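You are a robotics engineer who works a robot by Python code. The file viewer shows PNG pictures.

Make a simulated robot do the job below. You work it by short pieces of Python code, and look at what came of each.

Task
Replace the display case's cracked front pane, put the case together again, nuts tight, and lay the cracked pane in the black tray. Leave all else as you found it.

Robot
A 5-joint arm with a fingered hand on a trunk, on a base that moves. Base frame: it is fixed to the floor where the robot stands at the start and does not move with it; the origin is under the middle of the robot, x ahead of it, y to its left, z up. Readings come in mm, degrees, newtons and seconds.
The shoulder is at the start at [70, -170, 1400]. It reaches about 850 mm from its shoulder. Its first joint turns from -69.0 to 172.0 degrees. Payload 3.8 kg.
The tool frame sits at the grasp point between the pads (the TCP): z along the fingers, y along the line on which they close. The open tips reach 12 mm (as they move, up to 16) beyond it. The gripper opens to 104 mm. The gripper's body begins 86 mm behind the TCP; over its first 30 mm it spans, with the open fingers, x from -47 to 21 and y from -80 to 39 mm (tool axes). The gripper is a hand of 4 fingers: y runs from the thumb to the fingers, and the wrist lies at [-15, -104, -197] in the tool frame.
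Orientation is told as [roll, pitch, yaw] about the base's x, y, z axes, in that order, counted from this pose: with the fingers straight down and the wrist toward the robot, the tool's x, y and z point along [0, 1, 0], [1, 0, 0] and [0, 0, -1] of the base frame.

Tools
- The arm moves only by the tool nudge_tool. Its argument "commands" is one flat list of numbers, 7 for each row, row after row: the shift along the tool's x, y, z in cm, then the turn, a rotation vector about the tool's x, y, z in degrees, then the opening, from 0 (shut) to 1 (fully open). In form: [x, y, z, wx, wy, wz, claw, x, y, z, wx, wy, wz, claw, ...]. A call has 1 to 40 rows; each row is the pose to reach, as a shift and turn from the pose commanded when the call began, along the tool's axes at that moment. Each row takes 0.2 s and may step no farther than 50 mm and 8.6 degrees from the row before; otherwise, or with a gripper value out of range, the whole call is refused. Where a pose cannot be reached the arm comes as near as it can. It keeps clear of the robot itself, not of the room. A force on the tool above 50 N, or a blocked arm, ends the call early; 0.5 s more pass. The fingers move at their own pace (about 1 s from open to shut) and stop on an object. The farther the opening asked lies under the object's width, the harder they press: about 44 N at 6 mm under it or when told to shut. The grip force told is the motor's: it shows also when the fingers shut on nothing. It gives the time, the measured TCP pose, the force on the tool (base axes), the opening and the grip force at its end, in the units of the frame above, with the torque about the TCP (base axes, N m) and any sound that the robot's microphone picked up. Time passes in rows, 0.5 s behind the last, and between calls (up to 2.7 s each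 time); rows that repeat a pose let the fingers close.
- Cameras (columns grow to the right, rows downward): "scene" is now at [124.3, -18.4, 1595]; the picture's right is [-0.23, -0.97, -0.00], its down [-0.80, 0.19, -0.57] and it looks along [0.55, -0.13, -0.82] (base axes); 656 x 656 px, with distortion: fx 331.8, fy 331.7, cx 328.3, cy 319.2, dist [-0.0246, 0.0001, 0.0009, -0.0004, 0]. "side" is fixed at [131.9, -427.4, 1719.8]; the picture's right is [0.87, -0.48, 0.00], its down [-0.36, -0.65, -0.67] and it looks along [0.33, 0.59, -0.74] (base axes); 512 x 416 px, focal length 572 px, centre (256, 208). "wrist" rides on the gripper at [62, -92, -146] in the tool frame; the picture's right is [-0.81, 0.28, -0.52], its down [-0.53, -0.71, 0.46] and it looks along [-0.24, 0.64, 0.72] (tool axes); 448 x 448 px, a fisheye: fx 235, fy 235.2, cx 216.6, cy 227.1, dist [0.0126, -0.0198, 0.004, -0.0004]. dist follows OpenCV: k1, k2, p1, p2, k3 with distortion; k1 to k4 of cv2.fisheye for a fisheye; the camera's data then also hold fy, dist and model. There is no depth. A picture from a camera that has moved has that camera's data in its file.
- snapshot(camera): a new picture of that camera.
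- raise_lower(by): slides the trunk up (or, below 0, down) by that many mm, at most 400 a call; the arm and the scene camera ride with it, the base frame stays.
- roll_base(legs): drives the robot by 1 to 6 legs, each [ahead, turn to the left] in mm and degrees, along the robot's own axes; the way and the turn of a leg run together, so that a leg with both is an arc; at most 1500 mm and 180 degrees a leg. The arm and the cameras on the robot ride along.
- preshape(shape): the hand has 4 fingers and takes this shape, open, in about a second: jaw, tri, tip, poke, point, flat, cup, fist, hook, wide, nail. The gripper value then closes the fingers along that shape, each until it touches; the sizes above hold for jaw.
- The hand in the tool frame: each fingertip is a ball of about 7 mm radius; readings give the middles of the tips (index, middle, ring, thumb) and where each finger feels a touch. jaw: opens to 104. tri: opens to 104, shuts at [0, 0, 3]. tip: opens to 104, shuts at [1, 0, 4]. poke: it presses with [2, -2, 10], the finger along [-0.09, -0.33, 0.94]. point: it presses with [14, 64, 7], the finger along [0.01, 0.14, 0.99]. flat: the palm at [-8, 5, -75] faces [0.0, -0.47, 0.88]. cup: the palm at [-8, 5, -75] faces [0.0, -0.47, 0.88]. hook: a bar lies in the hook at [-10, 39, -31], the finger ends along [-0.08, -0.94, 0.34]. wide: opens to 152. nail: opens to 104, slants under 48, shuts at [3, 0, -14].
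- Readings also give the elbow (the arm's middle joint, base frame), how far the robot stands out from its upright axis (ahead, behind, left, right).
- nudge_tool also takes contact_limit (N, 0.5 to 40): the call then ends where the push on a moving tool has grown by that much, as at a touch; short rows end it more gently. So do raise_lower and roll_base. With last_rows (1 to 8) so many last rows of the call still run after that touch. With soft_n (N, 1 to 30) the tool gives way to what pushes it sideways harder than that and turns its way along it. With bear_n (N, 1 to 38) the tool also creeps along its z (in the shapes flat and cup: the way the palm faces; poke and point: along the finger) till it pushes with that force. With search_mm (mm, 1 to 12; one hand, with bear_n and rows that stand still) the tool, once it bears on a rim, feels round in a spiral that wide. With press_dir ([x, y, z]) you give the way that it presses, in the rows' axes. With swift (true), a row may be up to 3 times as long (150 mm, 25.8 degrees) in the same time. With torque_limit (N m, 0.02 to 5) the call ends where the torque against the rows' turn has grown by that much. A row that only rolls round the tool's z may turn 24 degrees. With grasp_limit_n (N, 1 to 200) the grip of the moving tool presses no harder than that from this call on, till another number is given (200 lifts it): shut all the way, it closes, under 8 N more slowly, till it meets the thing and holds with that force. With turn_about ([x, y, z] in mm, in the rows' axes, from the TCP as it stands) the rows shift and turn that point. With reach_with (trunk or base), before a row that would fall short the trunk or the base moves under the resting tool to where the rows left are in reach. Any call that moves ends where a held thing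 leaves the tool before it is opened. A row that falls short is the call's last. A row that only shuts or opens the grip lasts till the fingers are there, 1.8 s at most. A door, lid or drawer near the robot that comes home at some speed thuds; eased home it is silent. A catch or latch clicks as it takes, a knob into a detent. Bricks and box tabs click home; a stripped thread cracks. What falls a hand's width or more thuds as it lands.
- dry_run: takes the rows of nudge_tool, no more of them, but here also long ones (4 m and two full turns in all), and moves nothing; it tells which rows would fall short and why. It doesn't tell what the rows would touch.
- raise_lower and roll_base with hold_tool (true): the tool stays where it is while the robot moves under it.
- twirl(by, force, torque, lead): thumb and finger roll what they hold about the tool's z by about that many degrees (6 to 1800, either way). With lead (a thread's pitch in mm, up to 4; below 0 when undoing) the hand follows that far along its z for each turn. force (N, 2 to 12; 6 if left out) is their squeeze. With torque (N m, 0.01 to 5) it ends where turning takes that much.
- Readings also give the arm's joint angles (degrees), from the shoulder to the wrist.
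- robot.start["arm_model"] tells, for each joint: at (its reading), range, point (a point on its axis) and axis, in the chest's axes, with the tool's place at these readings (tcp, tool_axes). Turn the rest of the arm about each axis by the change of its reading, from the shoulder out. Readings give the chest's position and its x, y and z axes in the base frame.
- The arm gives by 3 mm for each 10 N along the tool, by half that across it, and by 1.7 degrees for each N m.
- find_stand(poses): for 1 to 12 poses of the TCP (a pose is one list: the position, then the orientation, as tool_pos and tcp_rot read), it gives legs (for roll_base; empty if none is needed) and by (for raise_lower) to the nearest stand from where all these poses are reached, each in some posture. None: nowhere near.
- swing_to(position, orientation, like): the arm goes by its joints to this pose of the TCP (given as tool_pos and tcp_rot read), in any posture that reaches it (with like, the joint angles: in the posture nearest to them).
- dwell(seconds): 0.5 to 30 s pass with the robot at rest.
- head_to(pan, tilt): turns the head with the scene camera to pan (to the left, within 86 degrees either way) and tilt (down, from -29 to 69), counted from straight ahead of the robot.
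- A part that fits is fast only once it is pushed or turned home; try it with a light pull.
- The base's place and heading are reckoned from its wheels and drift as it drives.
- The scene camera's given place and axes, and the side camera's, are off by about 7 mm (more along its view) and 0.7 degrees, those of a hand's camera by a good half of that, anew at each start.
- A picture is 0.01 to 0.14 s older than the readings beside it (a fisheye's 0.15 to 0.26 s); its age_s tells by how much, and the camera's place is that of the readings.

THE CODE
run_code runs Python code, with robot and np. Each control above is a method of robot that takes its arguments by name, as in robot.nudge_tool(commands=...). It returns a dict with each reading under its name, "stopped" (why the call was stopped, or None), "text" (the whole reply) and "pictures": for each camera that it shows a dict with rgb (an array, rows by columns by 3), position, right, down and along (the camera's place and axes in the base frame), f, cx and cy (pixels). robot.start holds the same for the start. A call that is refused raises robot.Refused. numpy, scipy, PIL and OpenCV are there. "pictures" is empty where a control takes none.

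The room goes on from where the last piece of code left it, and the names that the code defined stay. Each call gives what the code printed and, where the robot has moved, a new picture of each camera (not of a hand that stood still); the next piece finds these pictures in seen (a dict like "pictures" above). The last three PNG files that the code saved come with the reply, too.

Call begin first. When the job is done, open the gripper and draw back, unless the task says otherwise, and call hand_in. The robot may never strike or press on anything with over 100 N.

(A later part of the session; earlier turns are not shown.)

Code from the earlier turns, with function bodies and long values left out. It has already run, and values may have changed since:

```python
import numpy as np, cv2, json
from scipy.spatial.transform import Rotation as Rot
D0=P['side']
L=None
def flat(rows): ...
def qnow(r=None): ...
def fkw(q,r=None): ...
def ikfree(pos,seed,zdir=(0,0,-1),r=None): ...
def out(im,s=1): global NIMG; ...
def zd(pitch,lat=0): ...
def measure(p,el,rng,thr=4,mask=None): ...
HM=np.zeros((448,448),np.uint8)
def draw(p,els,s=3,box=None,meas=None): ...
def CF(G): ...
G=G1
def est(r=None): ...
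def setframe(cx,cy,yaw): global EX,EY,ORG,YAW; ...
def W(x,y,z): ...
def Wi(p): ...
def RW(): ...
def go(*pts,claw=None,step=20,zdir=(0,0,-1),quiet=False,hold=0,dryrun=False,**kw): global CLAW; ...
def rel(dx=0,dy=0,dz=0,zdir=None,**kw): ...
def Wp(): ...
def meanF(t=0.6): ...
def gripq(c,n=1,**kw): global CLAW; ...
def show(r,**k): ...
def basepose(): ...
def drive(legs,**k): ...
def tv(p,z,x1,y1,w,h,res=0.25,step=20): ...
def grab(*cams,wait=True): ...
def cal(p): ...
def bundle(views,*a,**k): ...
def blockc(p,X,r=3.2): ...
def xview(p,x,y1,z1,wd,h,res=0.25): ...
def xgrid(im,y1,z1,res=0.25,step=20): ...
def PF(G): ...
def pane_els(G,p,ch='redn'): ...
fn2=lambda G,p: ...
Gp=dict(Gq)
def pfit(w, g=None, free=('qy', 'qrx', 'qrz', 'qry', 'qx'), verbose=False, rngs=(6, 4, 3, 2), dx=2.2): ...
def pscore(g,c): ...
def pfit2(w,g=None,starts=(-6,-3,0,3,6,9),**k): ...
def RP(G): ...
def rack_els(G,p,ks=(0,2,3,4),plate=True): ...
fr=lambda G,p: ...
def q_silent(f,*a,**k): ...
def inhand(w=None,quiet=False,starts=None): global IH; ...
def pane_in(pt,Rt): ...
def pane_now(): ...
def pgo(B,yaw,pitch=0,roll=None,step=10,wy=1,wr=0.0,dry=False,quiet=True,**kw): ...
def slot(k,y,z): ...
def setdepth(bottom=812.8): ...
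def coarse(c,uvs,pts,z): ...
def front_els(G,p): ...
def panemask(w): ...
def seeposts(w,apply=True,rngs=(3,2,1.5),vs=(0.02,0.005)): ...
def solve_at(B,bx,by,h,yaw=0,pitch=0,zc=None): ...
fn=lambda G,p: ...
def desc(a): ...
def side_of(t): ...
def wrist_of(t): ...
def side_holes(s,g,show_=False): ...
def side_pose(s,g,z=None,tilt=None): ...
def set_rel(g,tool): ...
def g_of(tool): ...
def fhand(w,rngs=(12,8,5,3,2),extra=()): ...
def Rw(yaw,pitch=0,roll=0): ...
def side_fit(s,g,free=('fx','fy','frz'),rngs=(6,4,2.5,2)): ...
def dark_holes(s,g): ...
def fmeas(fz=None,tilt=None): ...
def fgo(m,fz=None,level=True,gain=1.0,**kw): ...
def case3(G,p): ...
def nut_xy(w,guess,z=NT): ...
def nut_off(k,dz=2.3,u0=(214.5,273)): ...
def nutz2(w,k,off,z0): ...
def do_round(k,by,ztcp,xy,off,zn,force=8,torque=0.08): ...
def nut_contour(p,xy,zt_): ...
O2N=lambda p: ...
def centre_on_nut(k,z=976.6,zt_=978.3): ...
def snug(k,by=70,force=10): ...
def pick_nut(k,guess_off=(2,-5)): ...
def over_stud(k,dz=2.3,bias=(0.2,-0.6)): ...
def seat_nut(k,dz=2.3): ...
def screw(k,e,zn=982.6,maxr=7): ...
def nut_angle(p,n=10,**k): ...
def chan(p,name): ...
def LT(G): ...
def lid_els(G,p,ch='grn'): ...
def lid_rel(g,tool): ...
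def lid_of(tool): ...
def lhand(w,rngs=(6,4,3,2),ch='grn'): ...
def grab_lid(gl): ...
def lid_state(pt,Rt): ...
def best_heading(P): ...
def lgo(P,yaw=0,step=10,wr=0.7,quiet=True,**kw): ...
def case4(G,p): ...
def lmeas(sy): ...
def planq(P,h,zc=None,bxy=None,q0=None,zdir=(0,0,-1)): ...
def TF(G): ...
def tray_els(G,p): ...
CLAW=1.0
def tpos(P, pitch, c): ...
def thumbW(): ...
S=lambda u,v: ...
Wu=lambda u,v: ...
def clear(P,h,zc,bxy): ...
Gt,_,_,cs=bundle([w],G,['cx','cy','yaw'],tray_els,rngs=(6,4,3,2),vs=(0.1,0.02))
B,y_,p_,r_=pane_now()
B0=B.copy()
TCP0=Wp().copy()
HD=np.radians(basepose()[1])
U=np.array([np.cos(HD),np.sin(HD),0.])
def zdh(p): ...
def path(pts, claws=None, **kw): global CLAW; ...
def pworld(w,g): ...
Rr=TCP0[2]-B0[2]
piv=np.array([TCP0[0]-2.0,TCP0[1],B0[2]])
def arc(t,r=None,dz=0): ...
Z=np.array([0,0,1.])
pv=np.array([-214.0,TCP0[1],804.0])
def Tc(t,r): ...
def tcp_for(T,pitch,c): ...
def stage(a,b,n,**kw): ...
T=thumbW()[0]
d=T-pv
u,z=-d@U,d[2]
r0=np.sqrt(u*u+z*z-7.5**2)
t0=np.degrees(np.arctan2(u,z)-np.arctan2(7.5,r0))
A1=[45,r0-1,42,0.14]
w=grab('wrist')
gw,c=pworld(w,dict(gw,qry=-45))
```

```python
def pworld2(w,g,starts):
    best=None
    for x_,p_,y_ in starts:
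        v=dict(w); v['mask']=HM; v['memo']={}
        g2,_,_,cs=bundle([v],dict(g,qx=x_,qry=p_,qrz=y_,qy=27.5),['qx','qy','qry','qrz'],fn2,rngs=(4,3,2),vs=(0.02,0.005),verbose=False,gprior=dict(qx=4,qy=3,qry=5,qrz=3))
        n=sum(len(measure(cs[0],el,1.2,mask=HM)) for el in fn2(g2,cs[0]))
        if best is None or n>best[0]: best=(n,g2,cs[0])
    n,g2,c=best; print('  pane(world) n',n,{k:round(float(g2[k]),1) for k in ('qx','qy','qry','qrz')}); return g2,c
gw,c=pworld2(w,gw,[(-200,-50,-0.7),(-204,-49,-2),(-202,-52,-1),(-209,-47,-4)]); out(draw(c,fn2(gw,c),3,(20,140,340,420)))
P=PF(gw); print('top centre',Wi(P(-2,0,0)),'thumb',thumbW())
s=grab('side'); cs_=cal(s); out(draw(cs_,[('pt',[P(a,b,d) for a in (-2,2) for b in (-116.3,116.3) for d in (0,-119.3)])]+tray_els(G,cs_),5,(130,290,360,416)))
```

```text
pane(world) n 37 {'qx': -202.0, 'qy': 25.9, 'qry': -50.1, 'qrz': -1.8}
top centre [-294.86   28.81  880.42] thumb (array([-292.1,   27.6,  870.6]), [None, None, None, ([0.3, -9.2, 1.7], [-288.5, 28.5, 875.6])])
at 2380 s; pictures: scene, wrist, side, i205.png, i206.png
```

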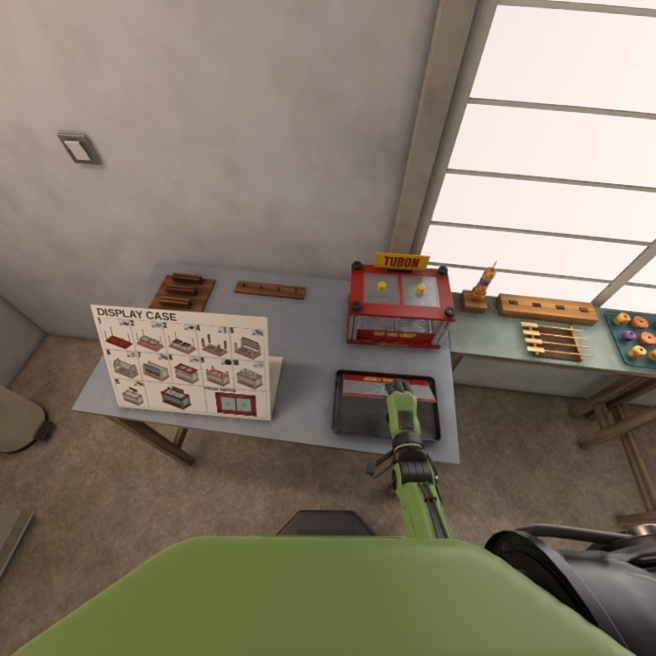

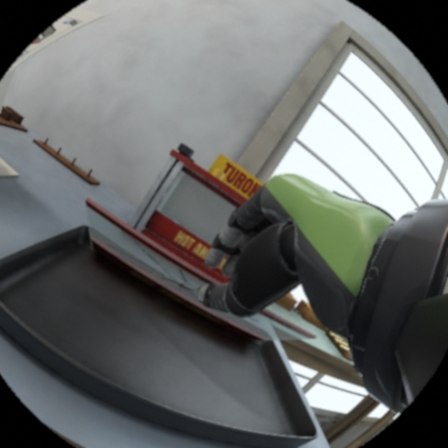

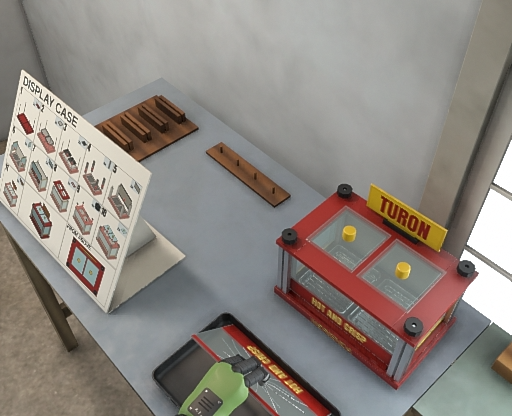

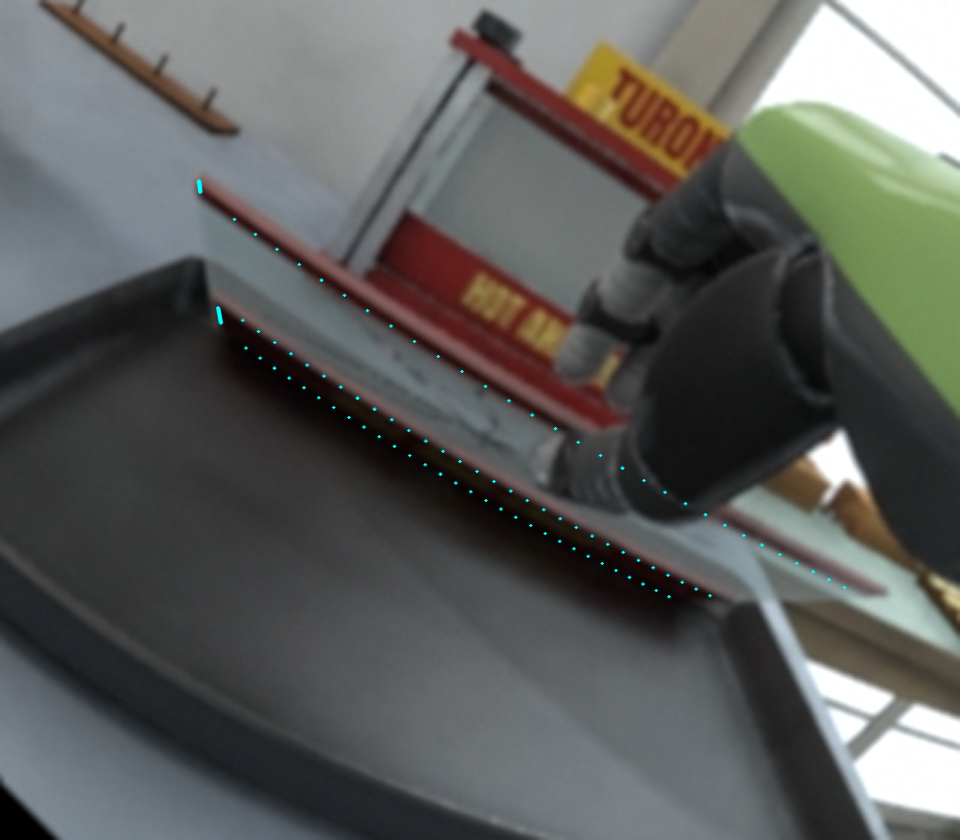

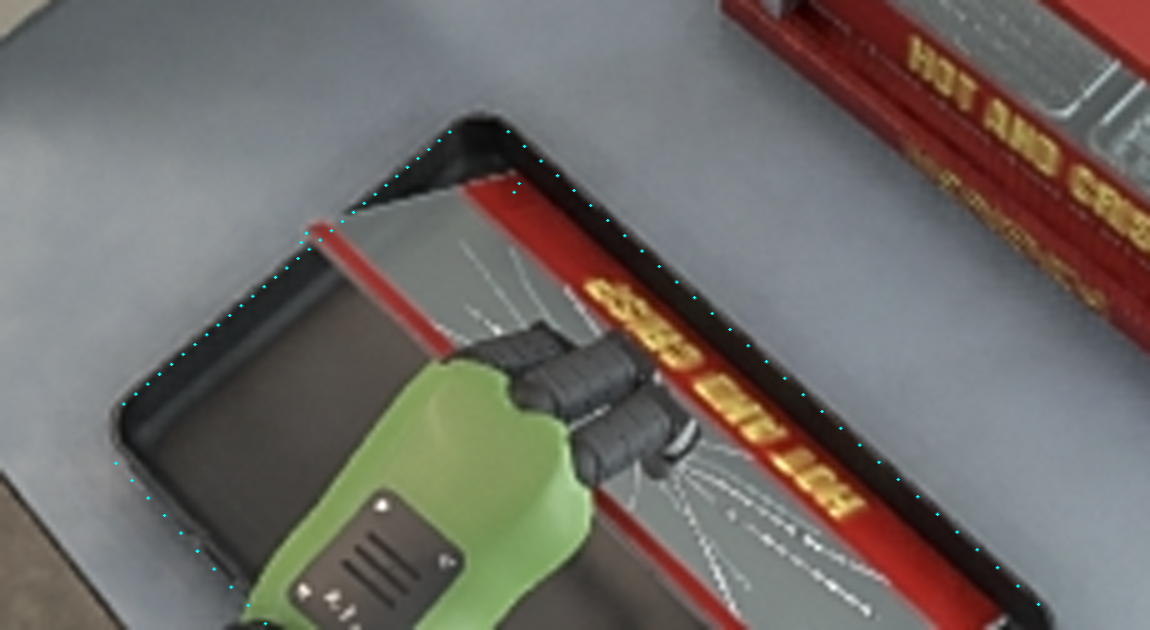

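```python
T=thumbW()[0]; pv=np.array([-202.5,T[1]+(89.6*U[1]/U[0]),804.0])
d=T-pv; u,z=-d@U,d[2]; r0=np.sqrt(u*u+z*z-7.5**2); t0=np.degrees(np.arctan2(u,z)-np.arctan2(7.5,r0)); print(t0,r0)
A1=[t0+2,r0-8,42,0.14]
stage([t0,r0,42.3,0.14],A1,5,contact_limit=4); print(meanF(),thumbW()); assert not L['stopped']
A2=[64,103,40,0.28]
stage(A1,A2,10,contact_limit=4); print(meanF(),thumbW())
w=grab('wrist'); out(w['rgb'][140:420,20:340],3)
s=grab('side'); out(s['rgb'][290:416,130:360],5)
```

```text
49.00371649501236 111.37121818147156
t 2381.7 W [-278.6   28.2  874.4] rot [ -0.2 -41.8   3.8] F [-0.4  0.2 -0.5] M [-0.03  0.03 -0.02] w 15.4 g 0.0 q [-10.7, 0.0, 64.2, 25.3, -0.2] zc 1483.7   
[-0.53  0.23 -0.36] (array([-287.8,   26.6,  862.4]), [None, None, None, ([0.5, -9.4, 1.9], [-284.2, 27.7, 867.0])])
t 2384.8 W [-284.    28.9  859.2] rot [ -0.1 -40.3   3.7] F [-1.3  0.7 -0.5] M [-0.04  0.02 -0.02] w 29.1 g 0.0 q [-9.7, -0.1, 60.6, 26.4, -0.2] zc 1483.7   
[-0.53 -0.32 -0.48] (array([-301. ,   27.8,  840.6]), [None, None, None, ([0.0, -20.3, -8.6], [-305.3, 27.5, 852.1])])
at 2386 s; pictures: scene, wrist, side, i207.png, i208.png
```

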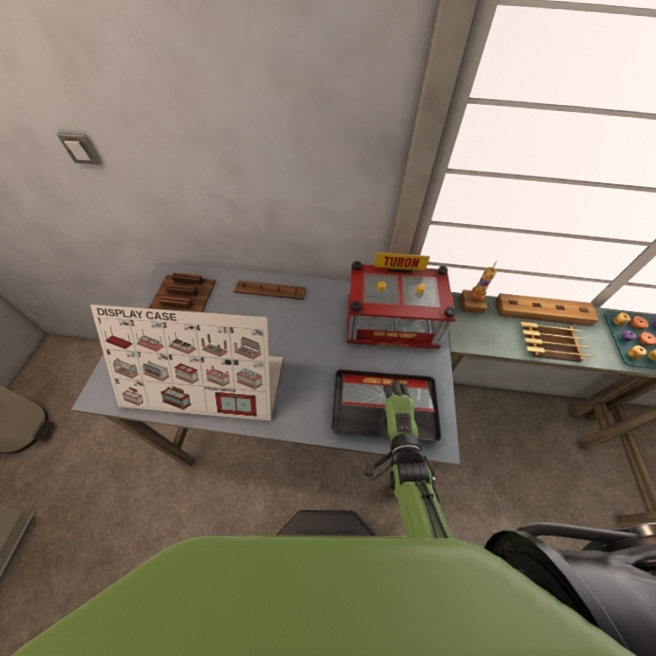

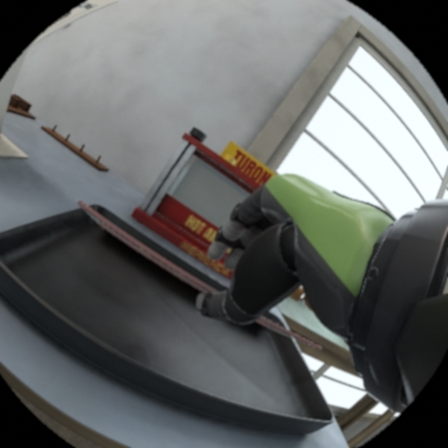

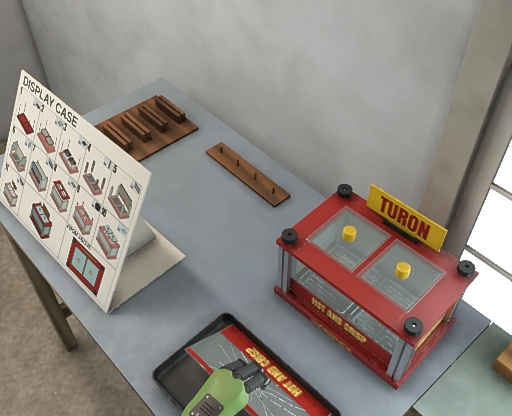

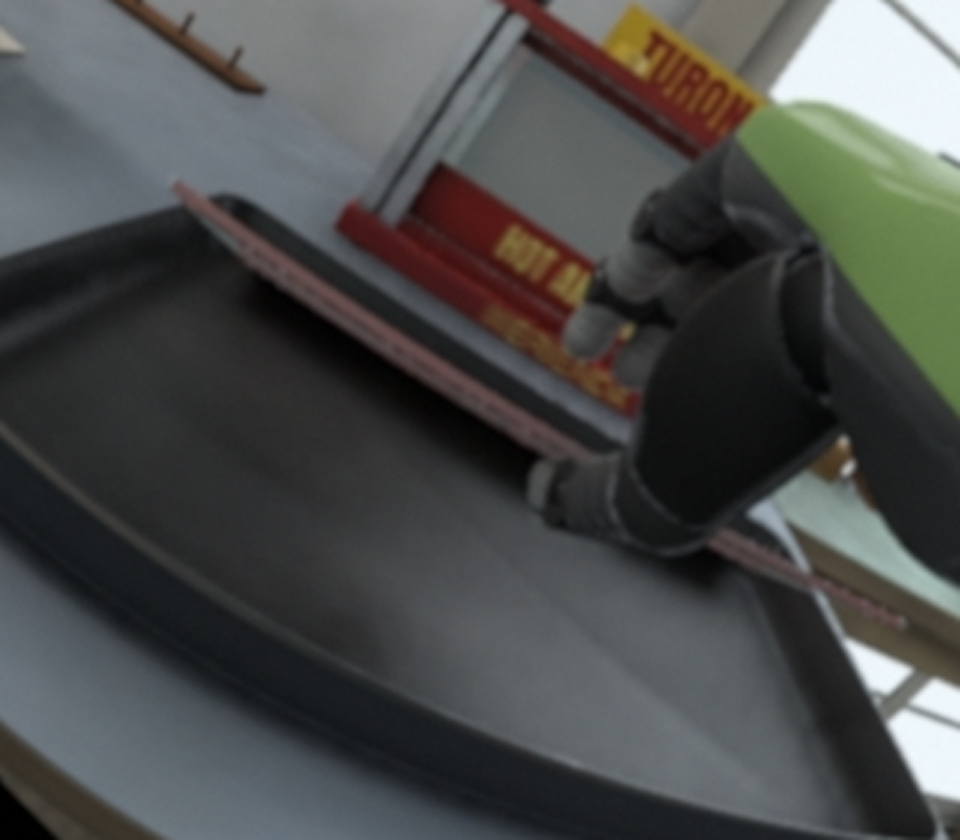

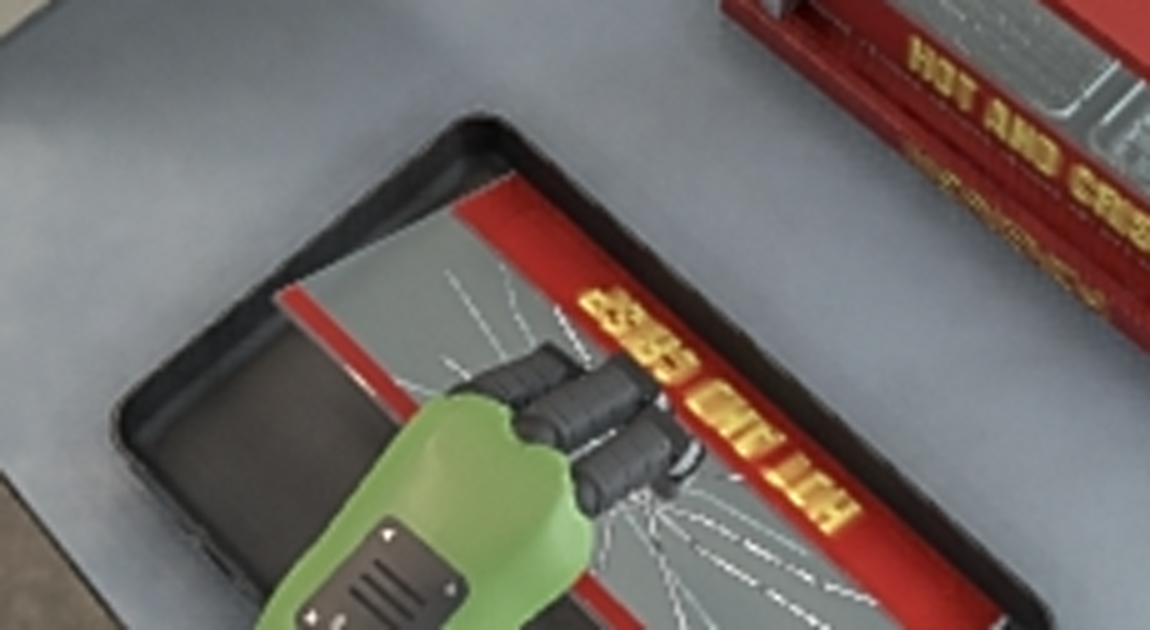

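```python
A3=[72,104,34,0.38]
stage(A2,A3,8,contact_limit=3.5); print(meanF(),thumbW()); assert not L['stopped']
A4=[78.5,106,26,0.48]
stage(A3,A4,8,contact_limit=3.5); print(meanF(),thumbW())
w=grab('wrist'); out(w['rgb'][140:420,20:340],3)
s=grab('side'); out(s['rgb'][290:416,130:360],5)
```

```text
t 2388.3 W [-282.    28.2  846.6] rot [ -0.  -34.1   3.6] F [-0.6  0.1 -0.9] M [-0.02  0.01  0.03] w 40.0 g 0.1 q [-9.2, 0.0, 62.7, 17.6, 0.0] zc 1483.7   
[-0.45 -0.1  -0.22] (array([-305.3,   26.9,  826.9]), [None, None, None, ([1.4, -28.6, -13.5], [-313.3, 27.6, 841.8])])
t 2391.0 W [-279.7   28.6  834.7] rot [  0.  -25.6   3.6] F [-0.3  0.6  0.2] M [-0.03 -0.   -0.01] w 50.9 g 0.1 q [-8.2, 0.0, 66.1, 4.7, 0.1] zc 1483.7   
[-0.78  0.1  -0.8 ] (array([-308.1,   26.9,  816.8]), [None, None, None, ([0.1, -31.8, -12.8], [-313.8, 26.4, 832.7])])
at 2393 s; pictures: scene, wrist, side, i209.png, i210.png
```

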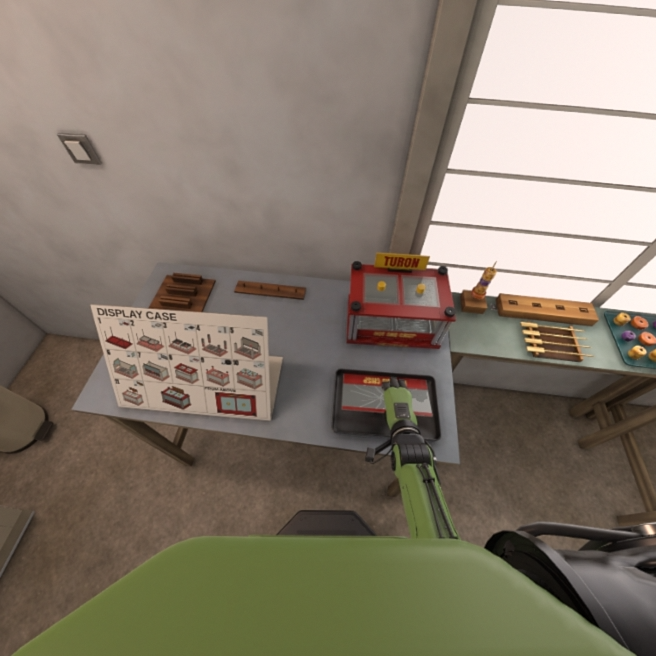

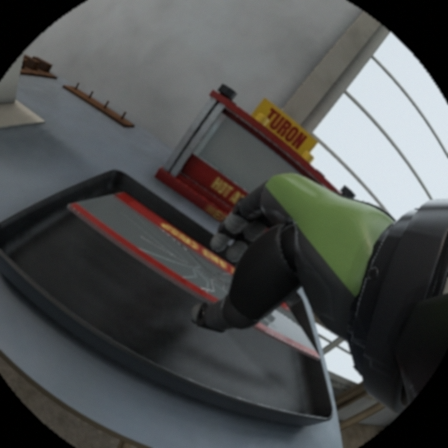

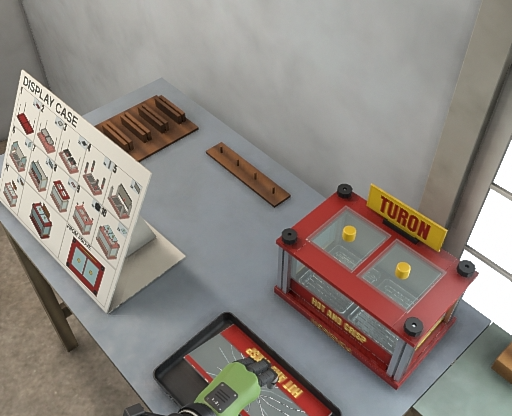

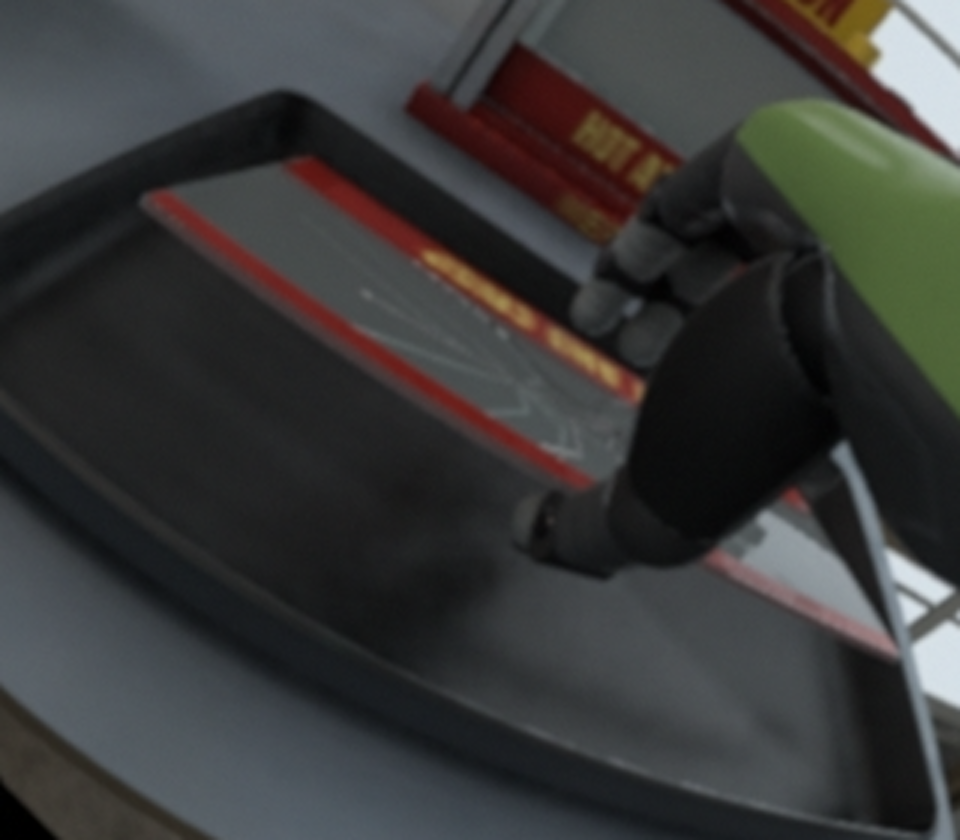

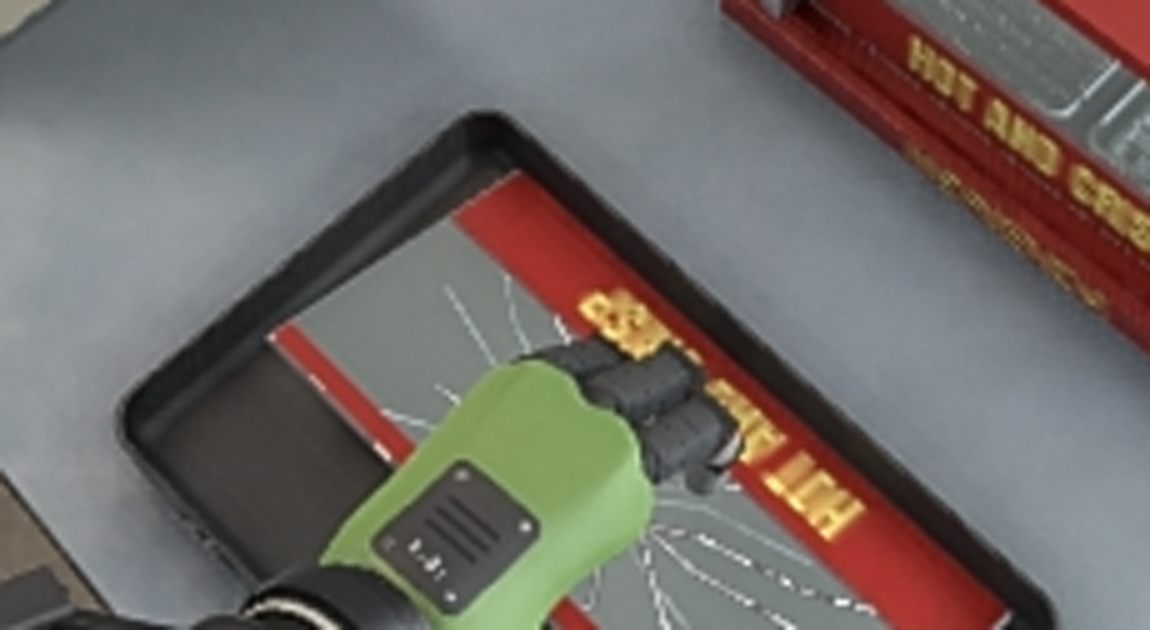

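```python
Ta=Tc(78.5,106); Ta[2]=815.8; pa=26
for k,(dx,pt) in enumerate([(6,25),(6,23),(6,21),(6,19)]):
    Tb=Ta-dx*U
    path([(tcp_for(Ta+(Tb-Ta)*i/6,pa+(pt-pa)*i/6,0.48),pa+(pt-pa)*i/6) for i in range(1,7)],contact_limit=3)
    st=L['stopped']; print(meanF(),thumbW()); Ta,pa=Tb,pt
    if st or not L.get('touch'): break
w=grab('wrist'); out(w['rgb'][140:420,20:340],3)
s=grab('side'); out(s['rgb'][290:416,130:360],5)
```

```text
t 2394.3 W [-285.2   28.6  832.5] rot [ -0.  -25.2   3.6] F [-0.5  0.3  0.5] M [-0.03  0.02 -0.04] w 49.9 g 0.1 q [-8.8, 0.0, 66.3, 4.7, 0.0] zc 1483.7   
[-0.19  0.51 -0.27] (array([-314.8,   27. ,  814.6]), [None, None, None, ([-0.3, -30.3, -7.7], [-315.8, 26.3, 826.5])])
t 2396.4 W [-290.6   26.6  830.8] rot [  0.  -23.    3.5] F [-0.3  0.6 -0.5] M [ 0.02  0.   -0.01] w 49.8 g 0.0 q [-9.5, 0.1, 68.3, 1.2, 0.1] zc 1483.7   
[-0.55 -0.02 -0.58] (array([-320.8,   25. ,  814.1]), [None, None, None, ([-0.2, -27.4, 1.0], [-315.4, 24.9, 819.2])])
t 2398.6 W [-296.2   28.8  830.2] rot [  0.1 -20.8   3.5] F [0.4 0.4 0. ] M [-0.05  0.01 -0.01] w 49.1 g 0.0 q [-10.2, -0.1, 70.4, -2.4, 0.0] zc 1483.7   
[0.18 0.05 0.33] (array([-325.6,   27.2,  816. ]), [])
at 2400 s; pictures: scene, wrist, side, i211.png, i212.png
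```

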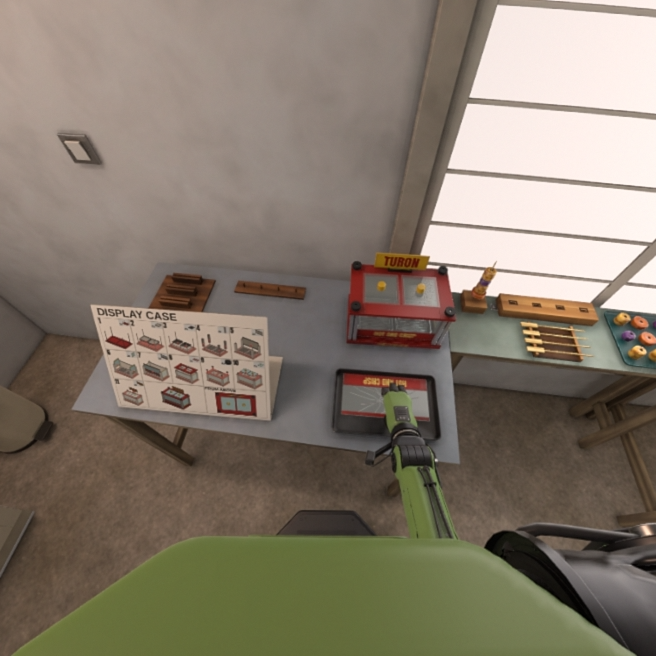

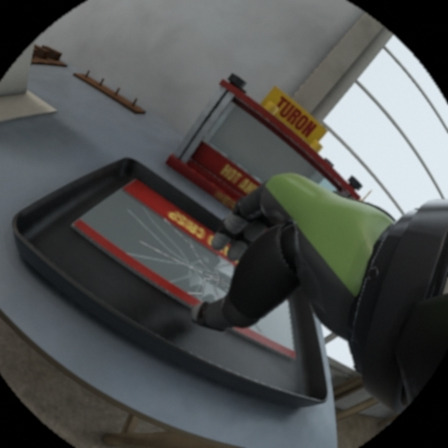

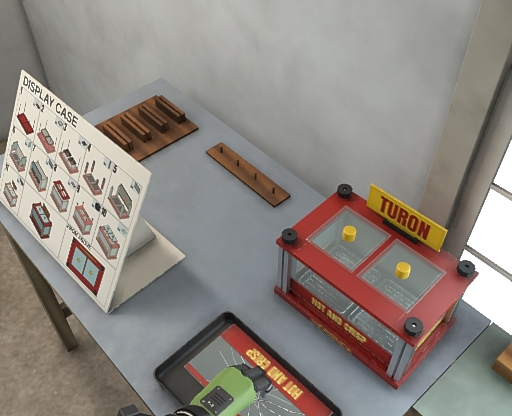

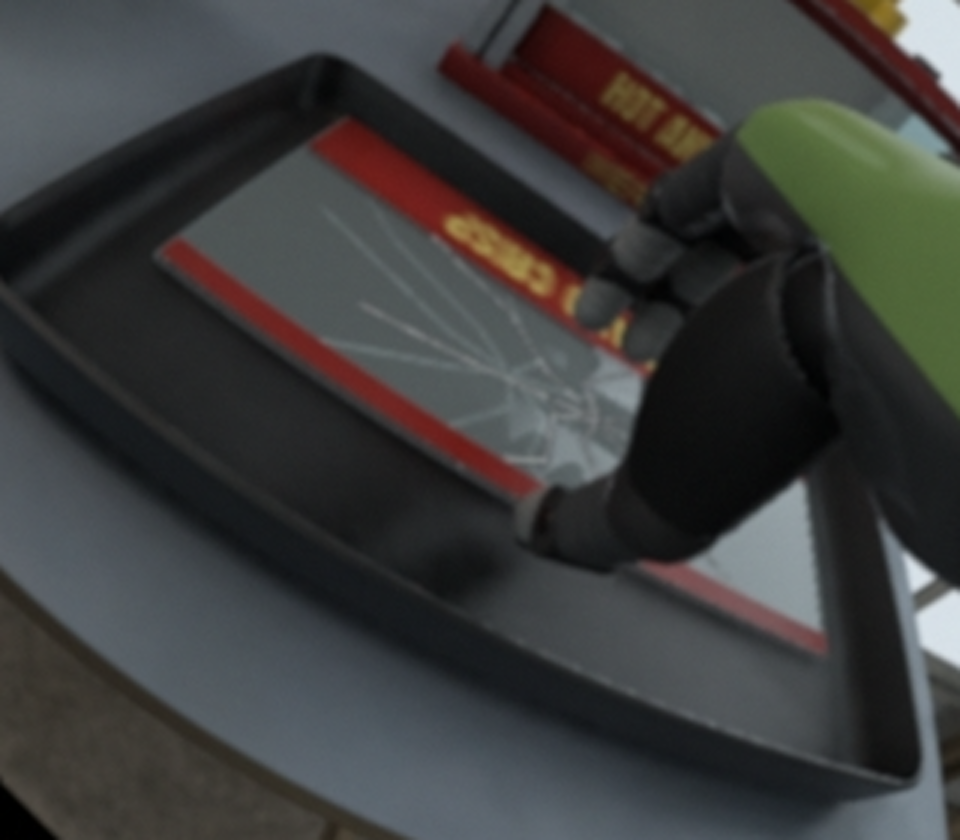

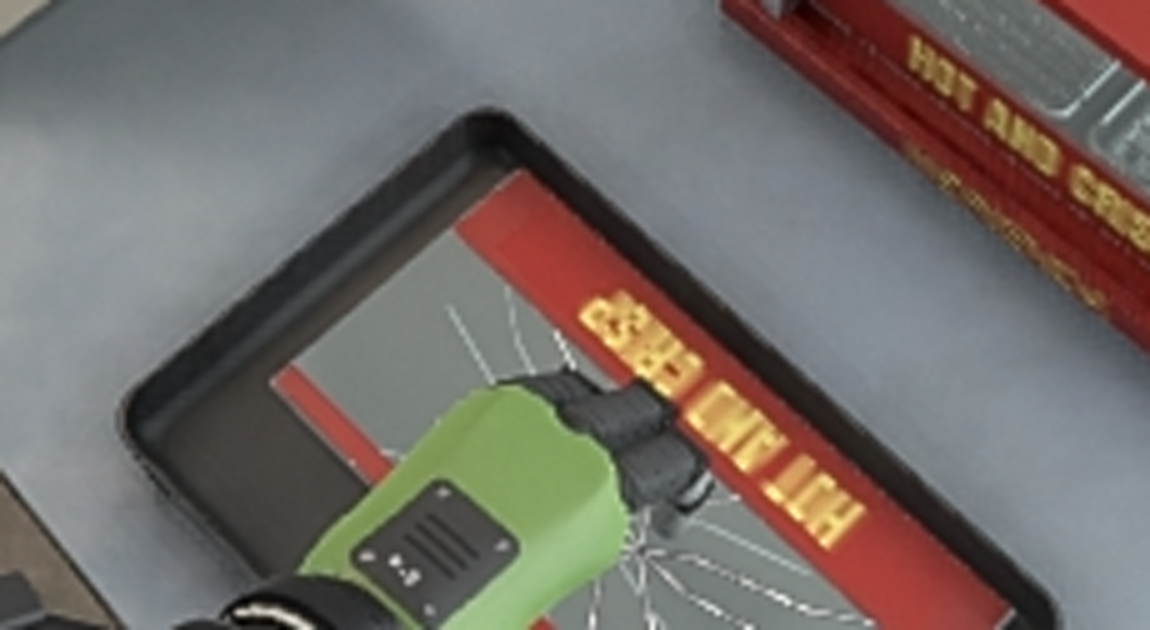

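```python
rel(dx=-3,dz=15,step=4,contact_limit=3.5,quiet=True); print(L['stopped'])
rel(dz=70,step=15,contact_limit=5,quiet=True); print(L['stopped'])
go(W(-270,30,960),zdir=zd(10),step=20,quiet=True); gripq(1.0,n=2)
wF=grab('wrist')
go(W(-280,30,930),zdir=zd(25),step=20,quiet=True)
wG=grab('wrist')
out(wF['rgb'],2); out(wG['rgb'][40:300,100:400],4)
c=cal(wF); out(tv(c,808,-170,190,320,230,res=0.35))
```

```text
None
None
at 2416 s; pictures: scene, wrist, side, i213.png, i214.png, i215.png
```

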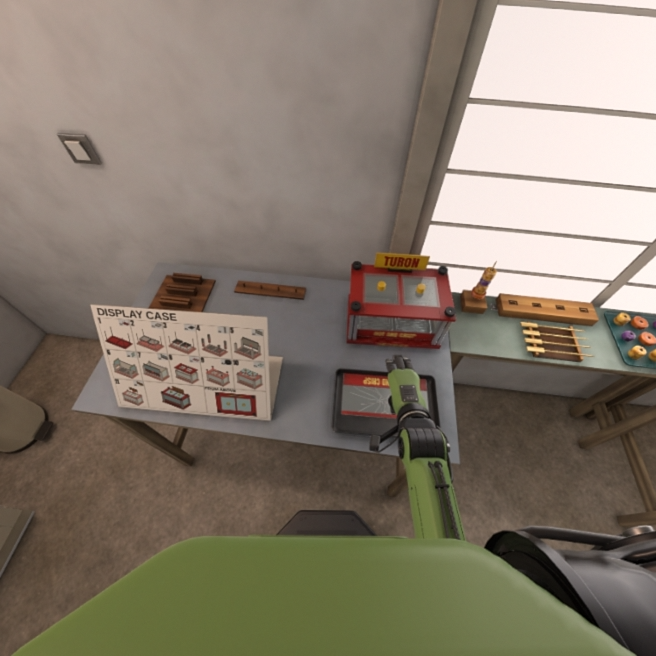

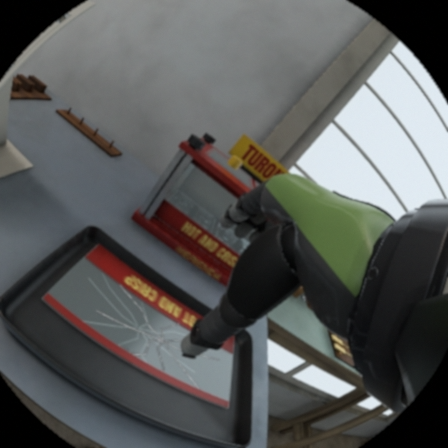

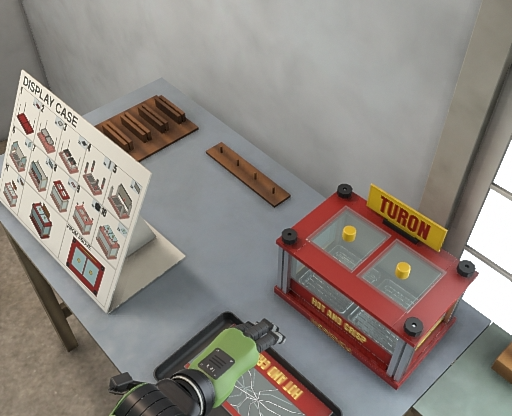

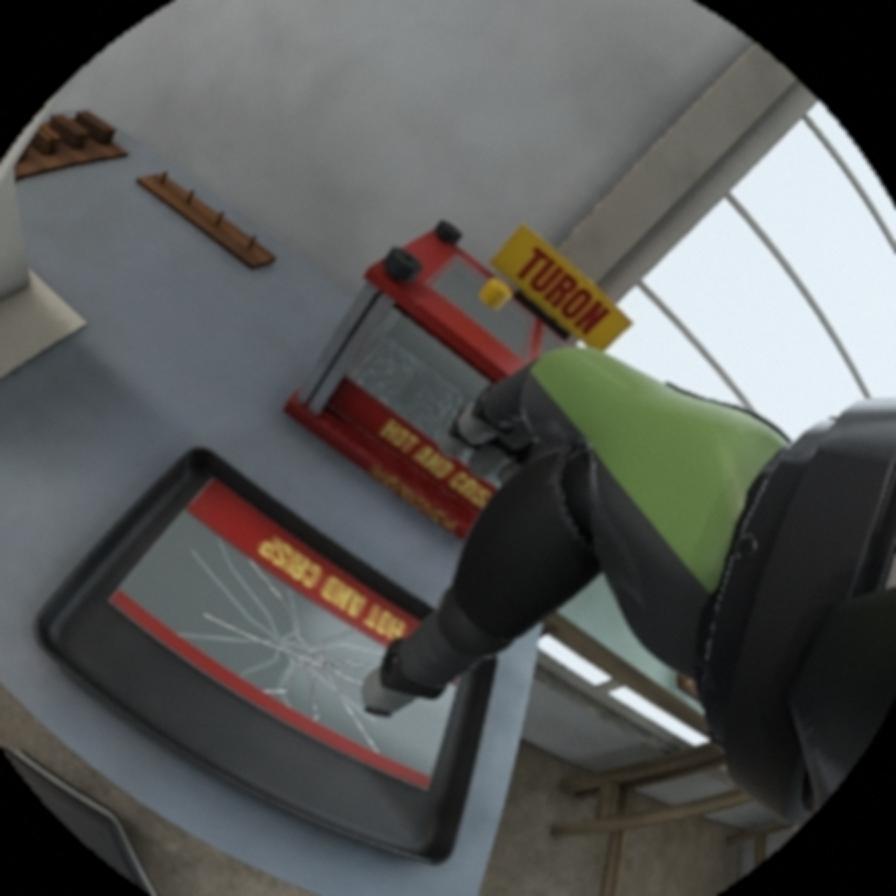

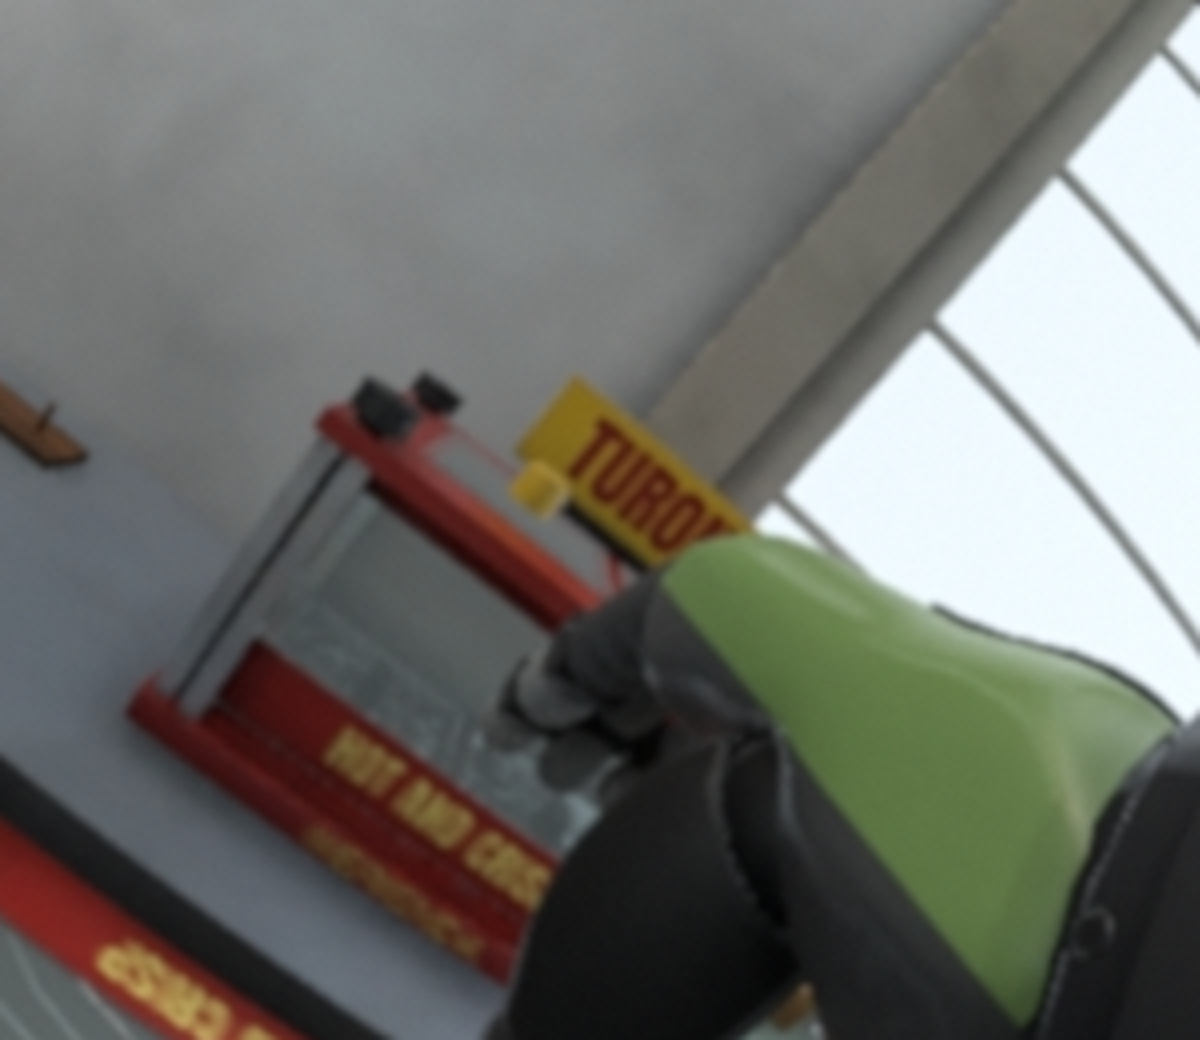

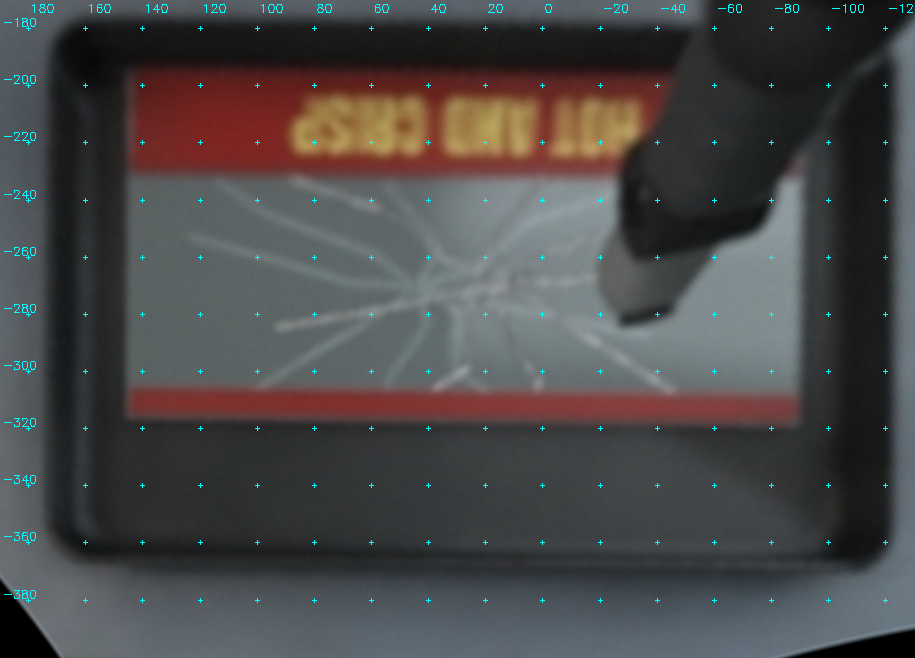

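```python
go(W(-300,28,1050),zdir=zd(0),step=25,quiet=True)
wH=grab('wrist')
def flat_els(G,p):
    C=CF(G); R=Rot.from_euler('xyz',[G['frx'],G['fry'],G['frz']],degrees=True).as_matrix(); o=np.array([G['fx'],G['fy'],G['fz']])
    T=lambda u,v: C(*(o+R@np.array([u,v,0.]))); h=59.65; E=[]
    for u,ui in ((h,h-10),(h-33,h-20),(-h+8.2,-h+2)): E.append(('seg',T(u,-105),T(u,105),T(ui,0),'redn',26))
    for sg in (1,-1): E.append(('seg',T(h-28,sg*116.3),T(h-5,sg*116.3),T(h-15,0),'redn',6))
    return E
g0=dict(G); g0.update(fx=-255,fy=27,fz=808,frx=0,fry=0,frz=-0.6)
vs_=[]
for v in (wF,wG,wH):
    v=dict(v); v['memo']={}; v['mask']=cv2.dilate(HM.astype(np.uint8),np.ones((9,9)))>0; vs_.append(v)
gf,_,_,cs=bundle(vs_,g0,['fx','fy','fz','frx','fry','frz'],flat_els,rngs=(4,3,2),vs=(0.3,0.05))
out(draw(cs[2],flat_els(gf,cs[2]),4,(30,240,290,448)))
drive([[-130,0]])
sZ=grab('side'); out(np.hstack([D0['rgb'],sZ['rgb']]),2)
sc=grab('scene'); out(sc['rgb'][210:460,90:520],3)
```

```text
{'fx': '-254.73±0.78', 'fy': '27.78±0.65', 'fz': '807.38±1.47', 'frx': '-0.90±0.65', 'fry': '-2.82±0.59', 'frz': '-0.95±0.29'}
n,med [(64, 0.21), (63, 0.2), (69, 0.91)]
t 2425.0 W [-423.9   21.3 1048.6] rot [0.1 0.1 3.7] F [0.9 0.1 0.1] M [-0.03  0.03  0.  ] w 95.8 g 0.0 q [-5.8, -0.2, 123.1, -80.3, -0.3] zc 1484.1   
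   base (array([-868.2,  148. ]), np.float64(3.51), np.float64(1483.6))
at 2430 s; pictures: scene, wrist, side, i216.png, i218.png
```

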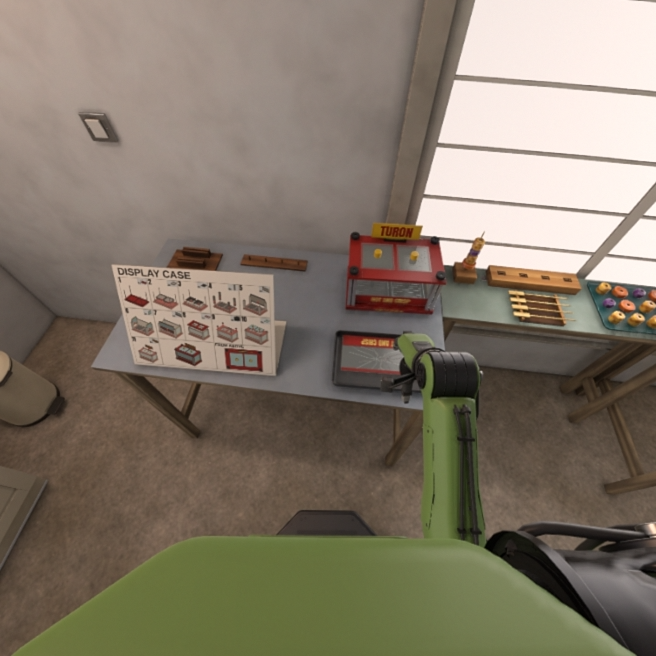

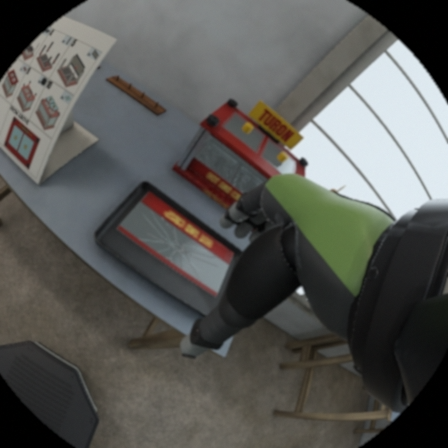

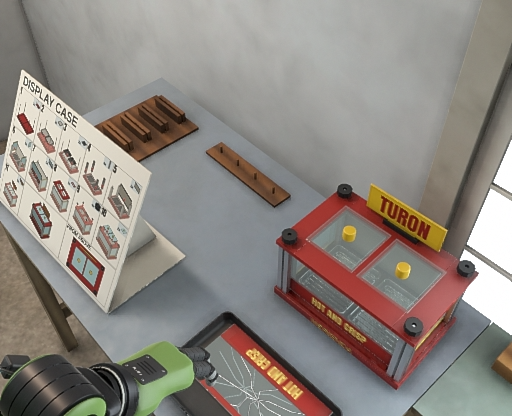

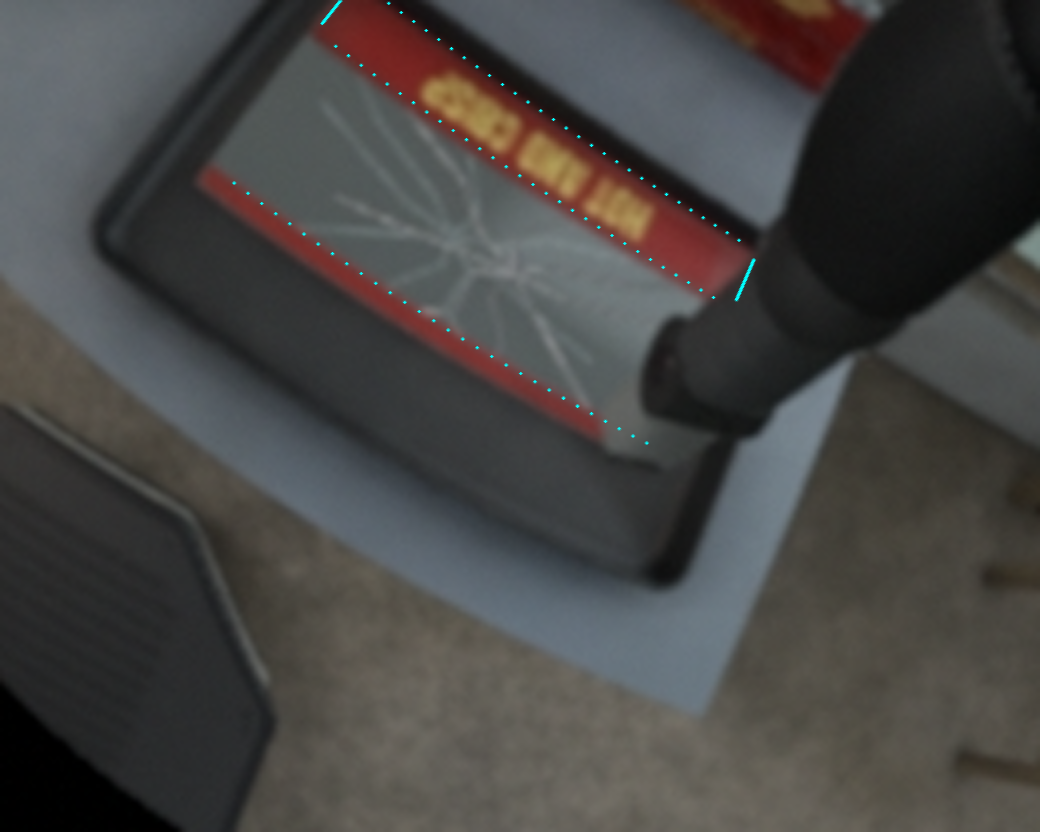

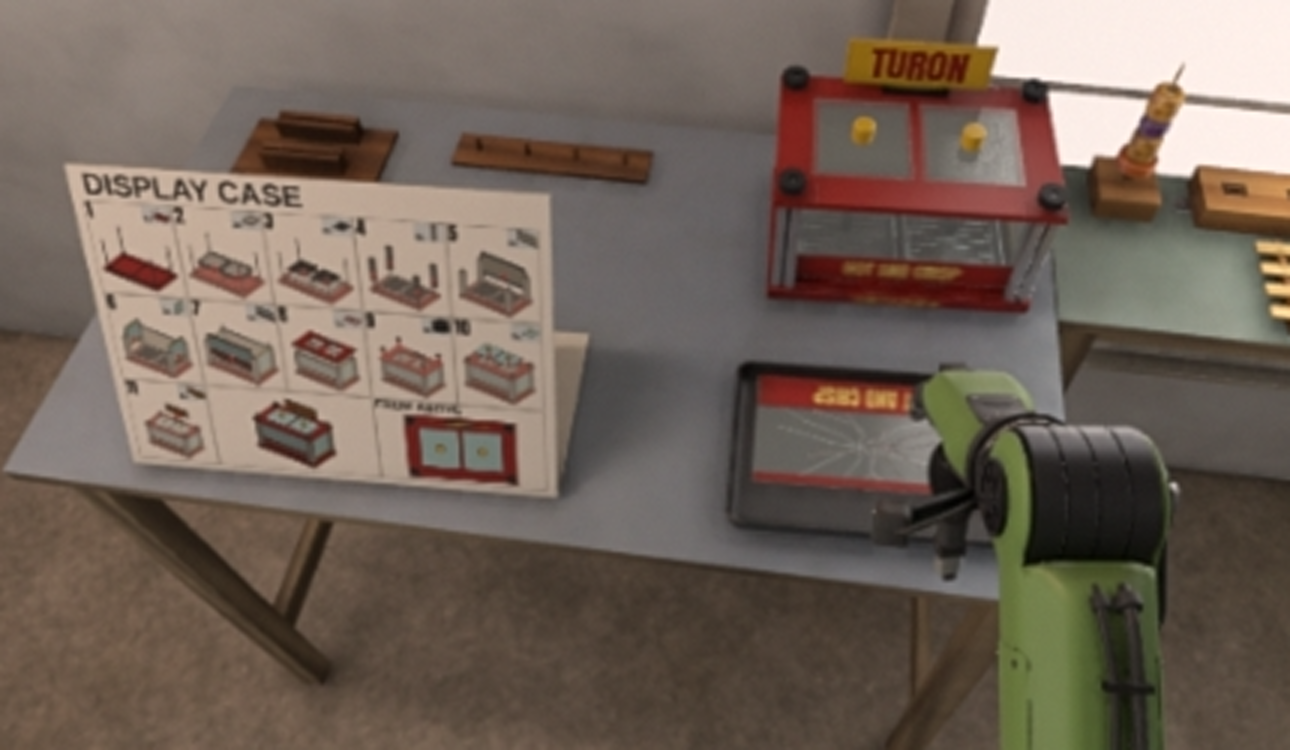

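```python
out(np.hstack([D0['rgb'],sZ['rgb']]),1.5)
d=np.abs(D0['rgb'].astype(int)-sZ['rgb'].astype(int)).max(2); out(np.dstack([np.clip(d*3,0,255).astype(np.uint8)]*3),2)
print(meanF(),L['width'],L.get('touch'))
```

```text
[ 0.09 -0.32  0.01] 95.8 None
at 2433 s; pictures: scene, wrist, side, i219.png, i220.png
```

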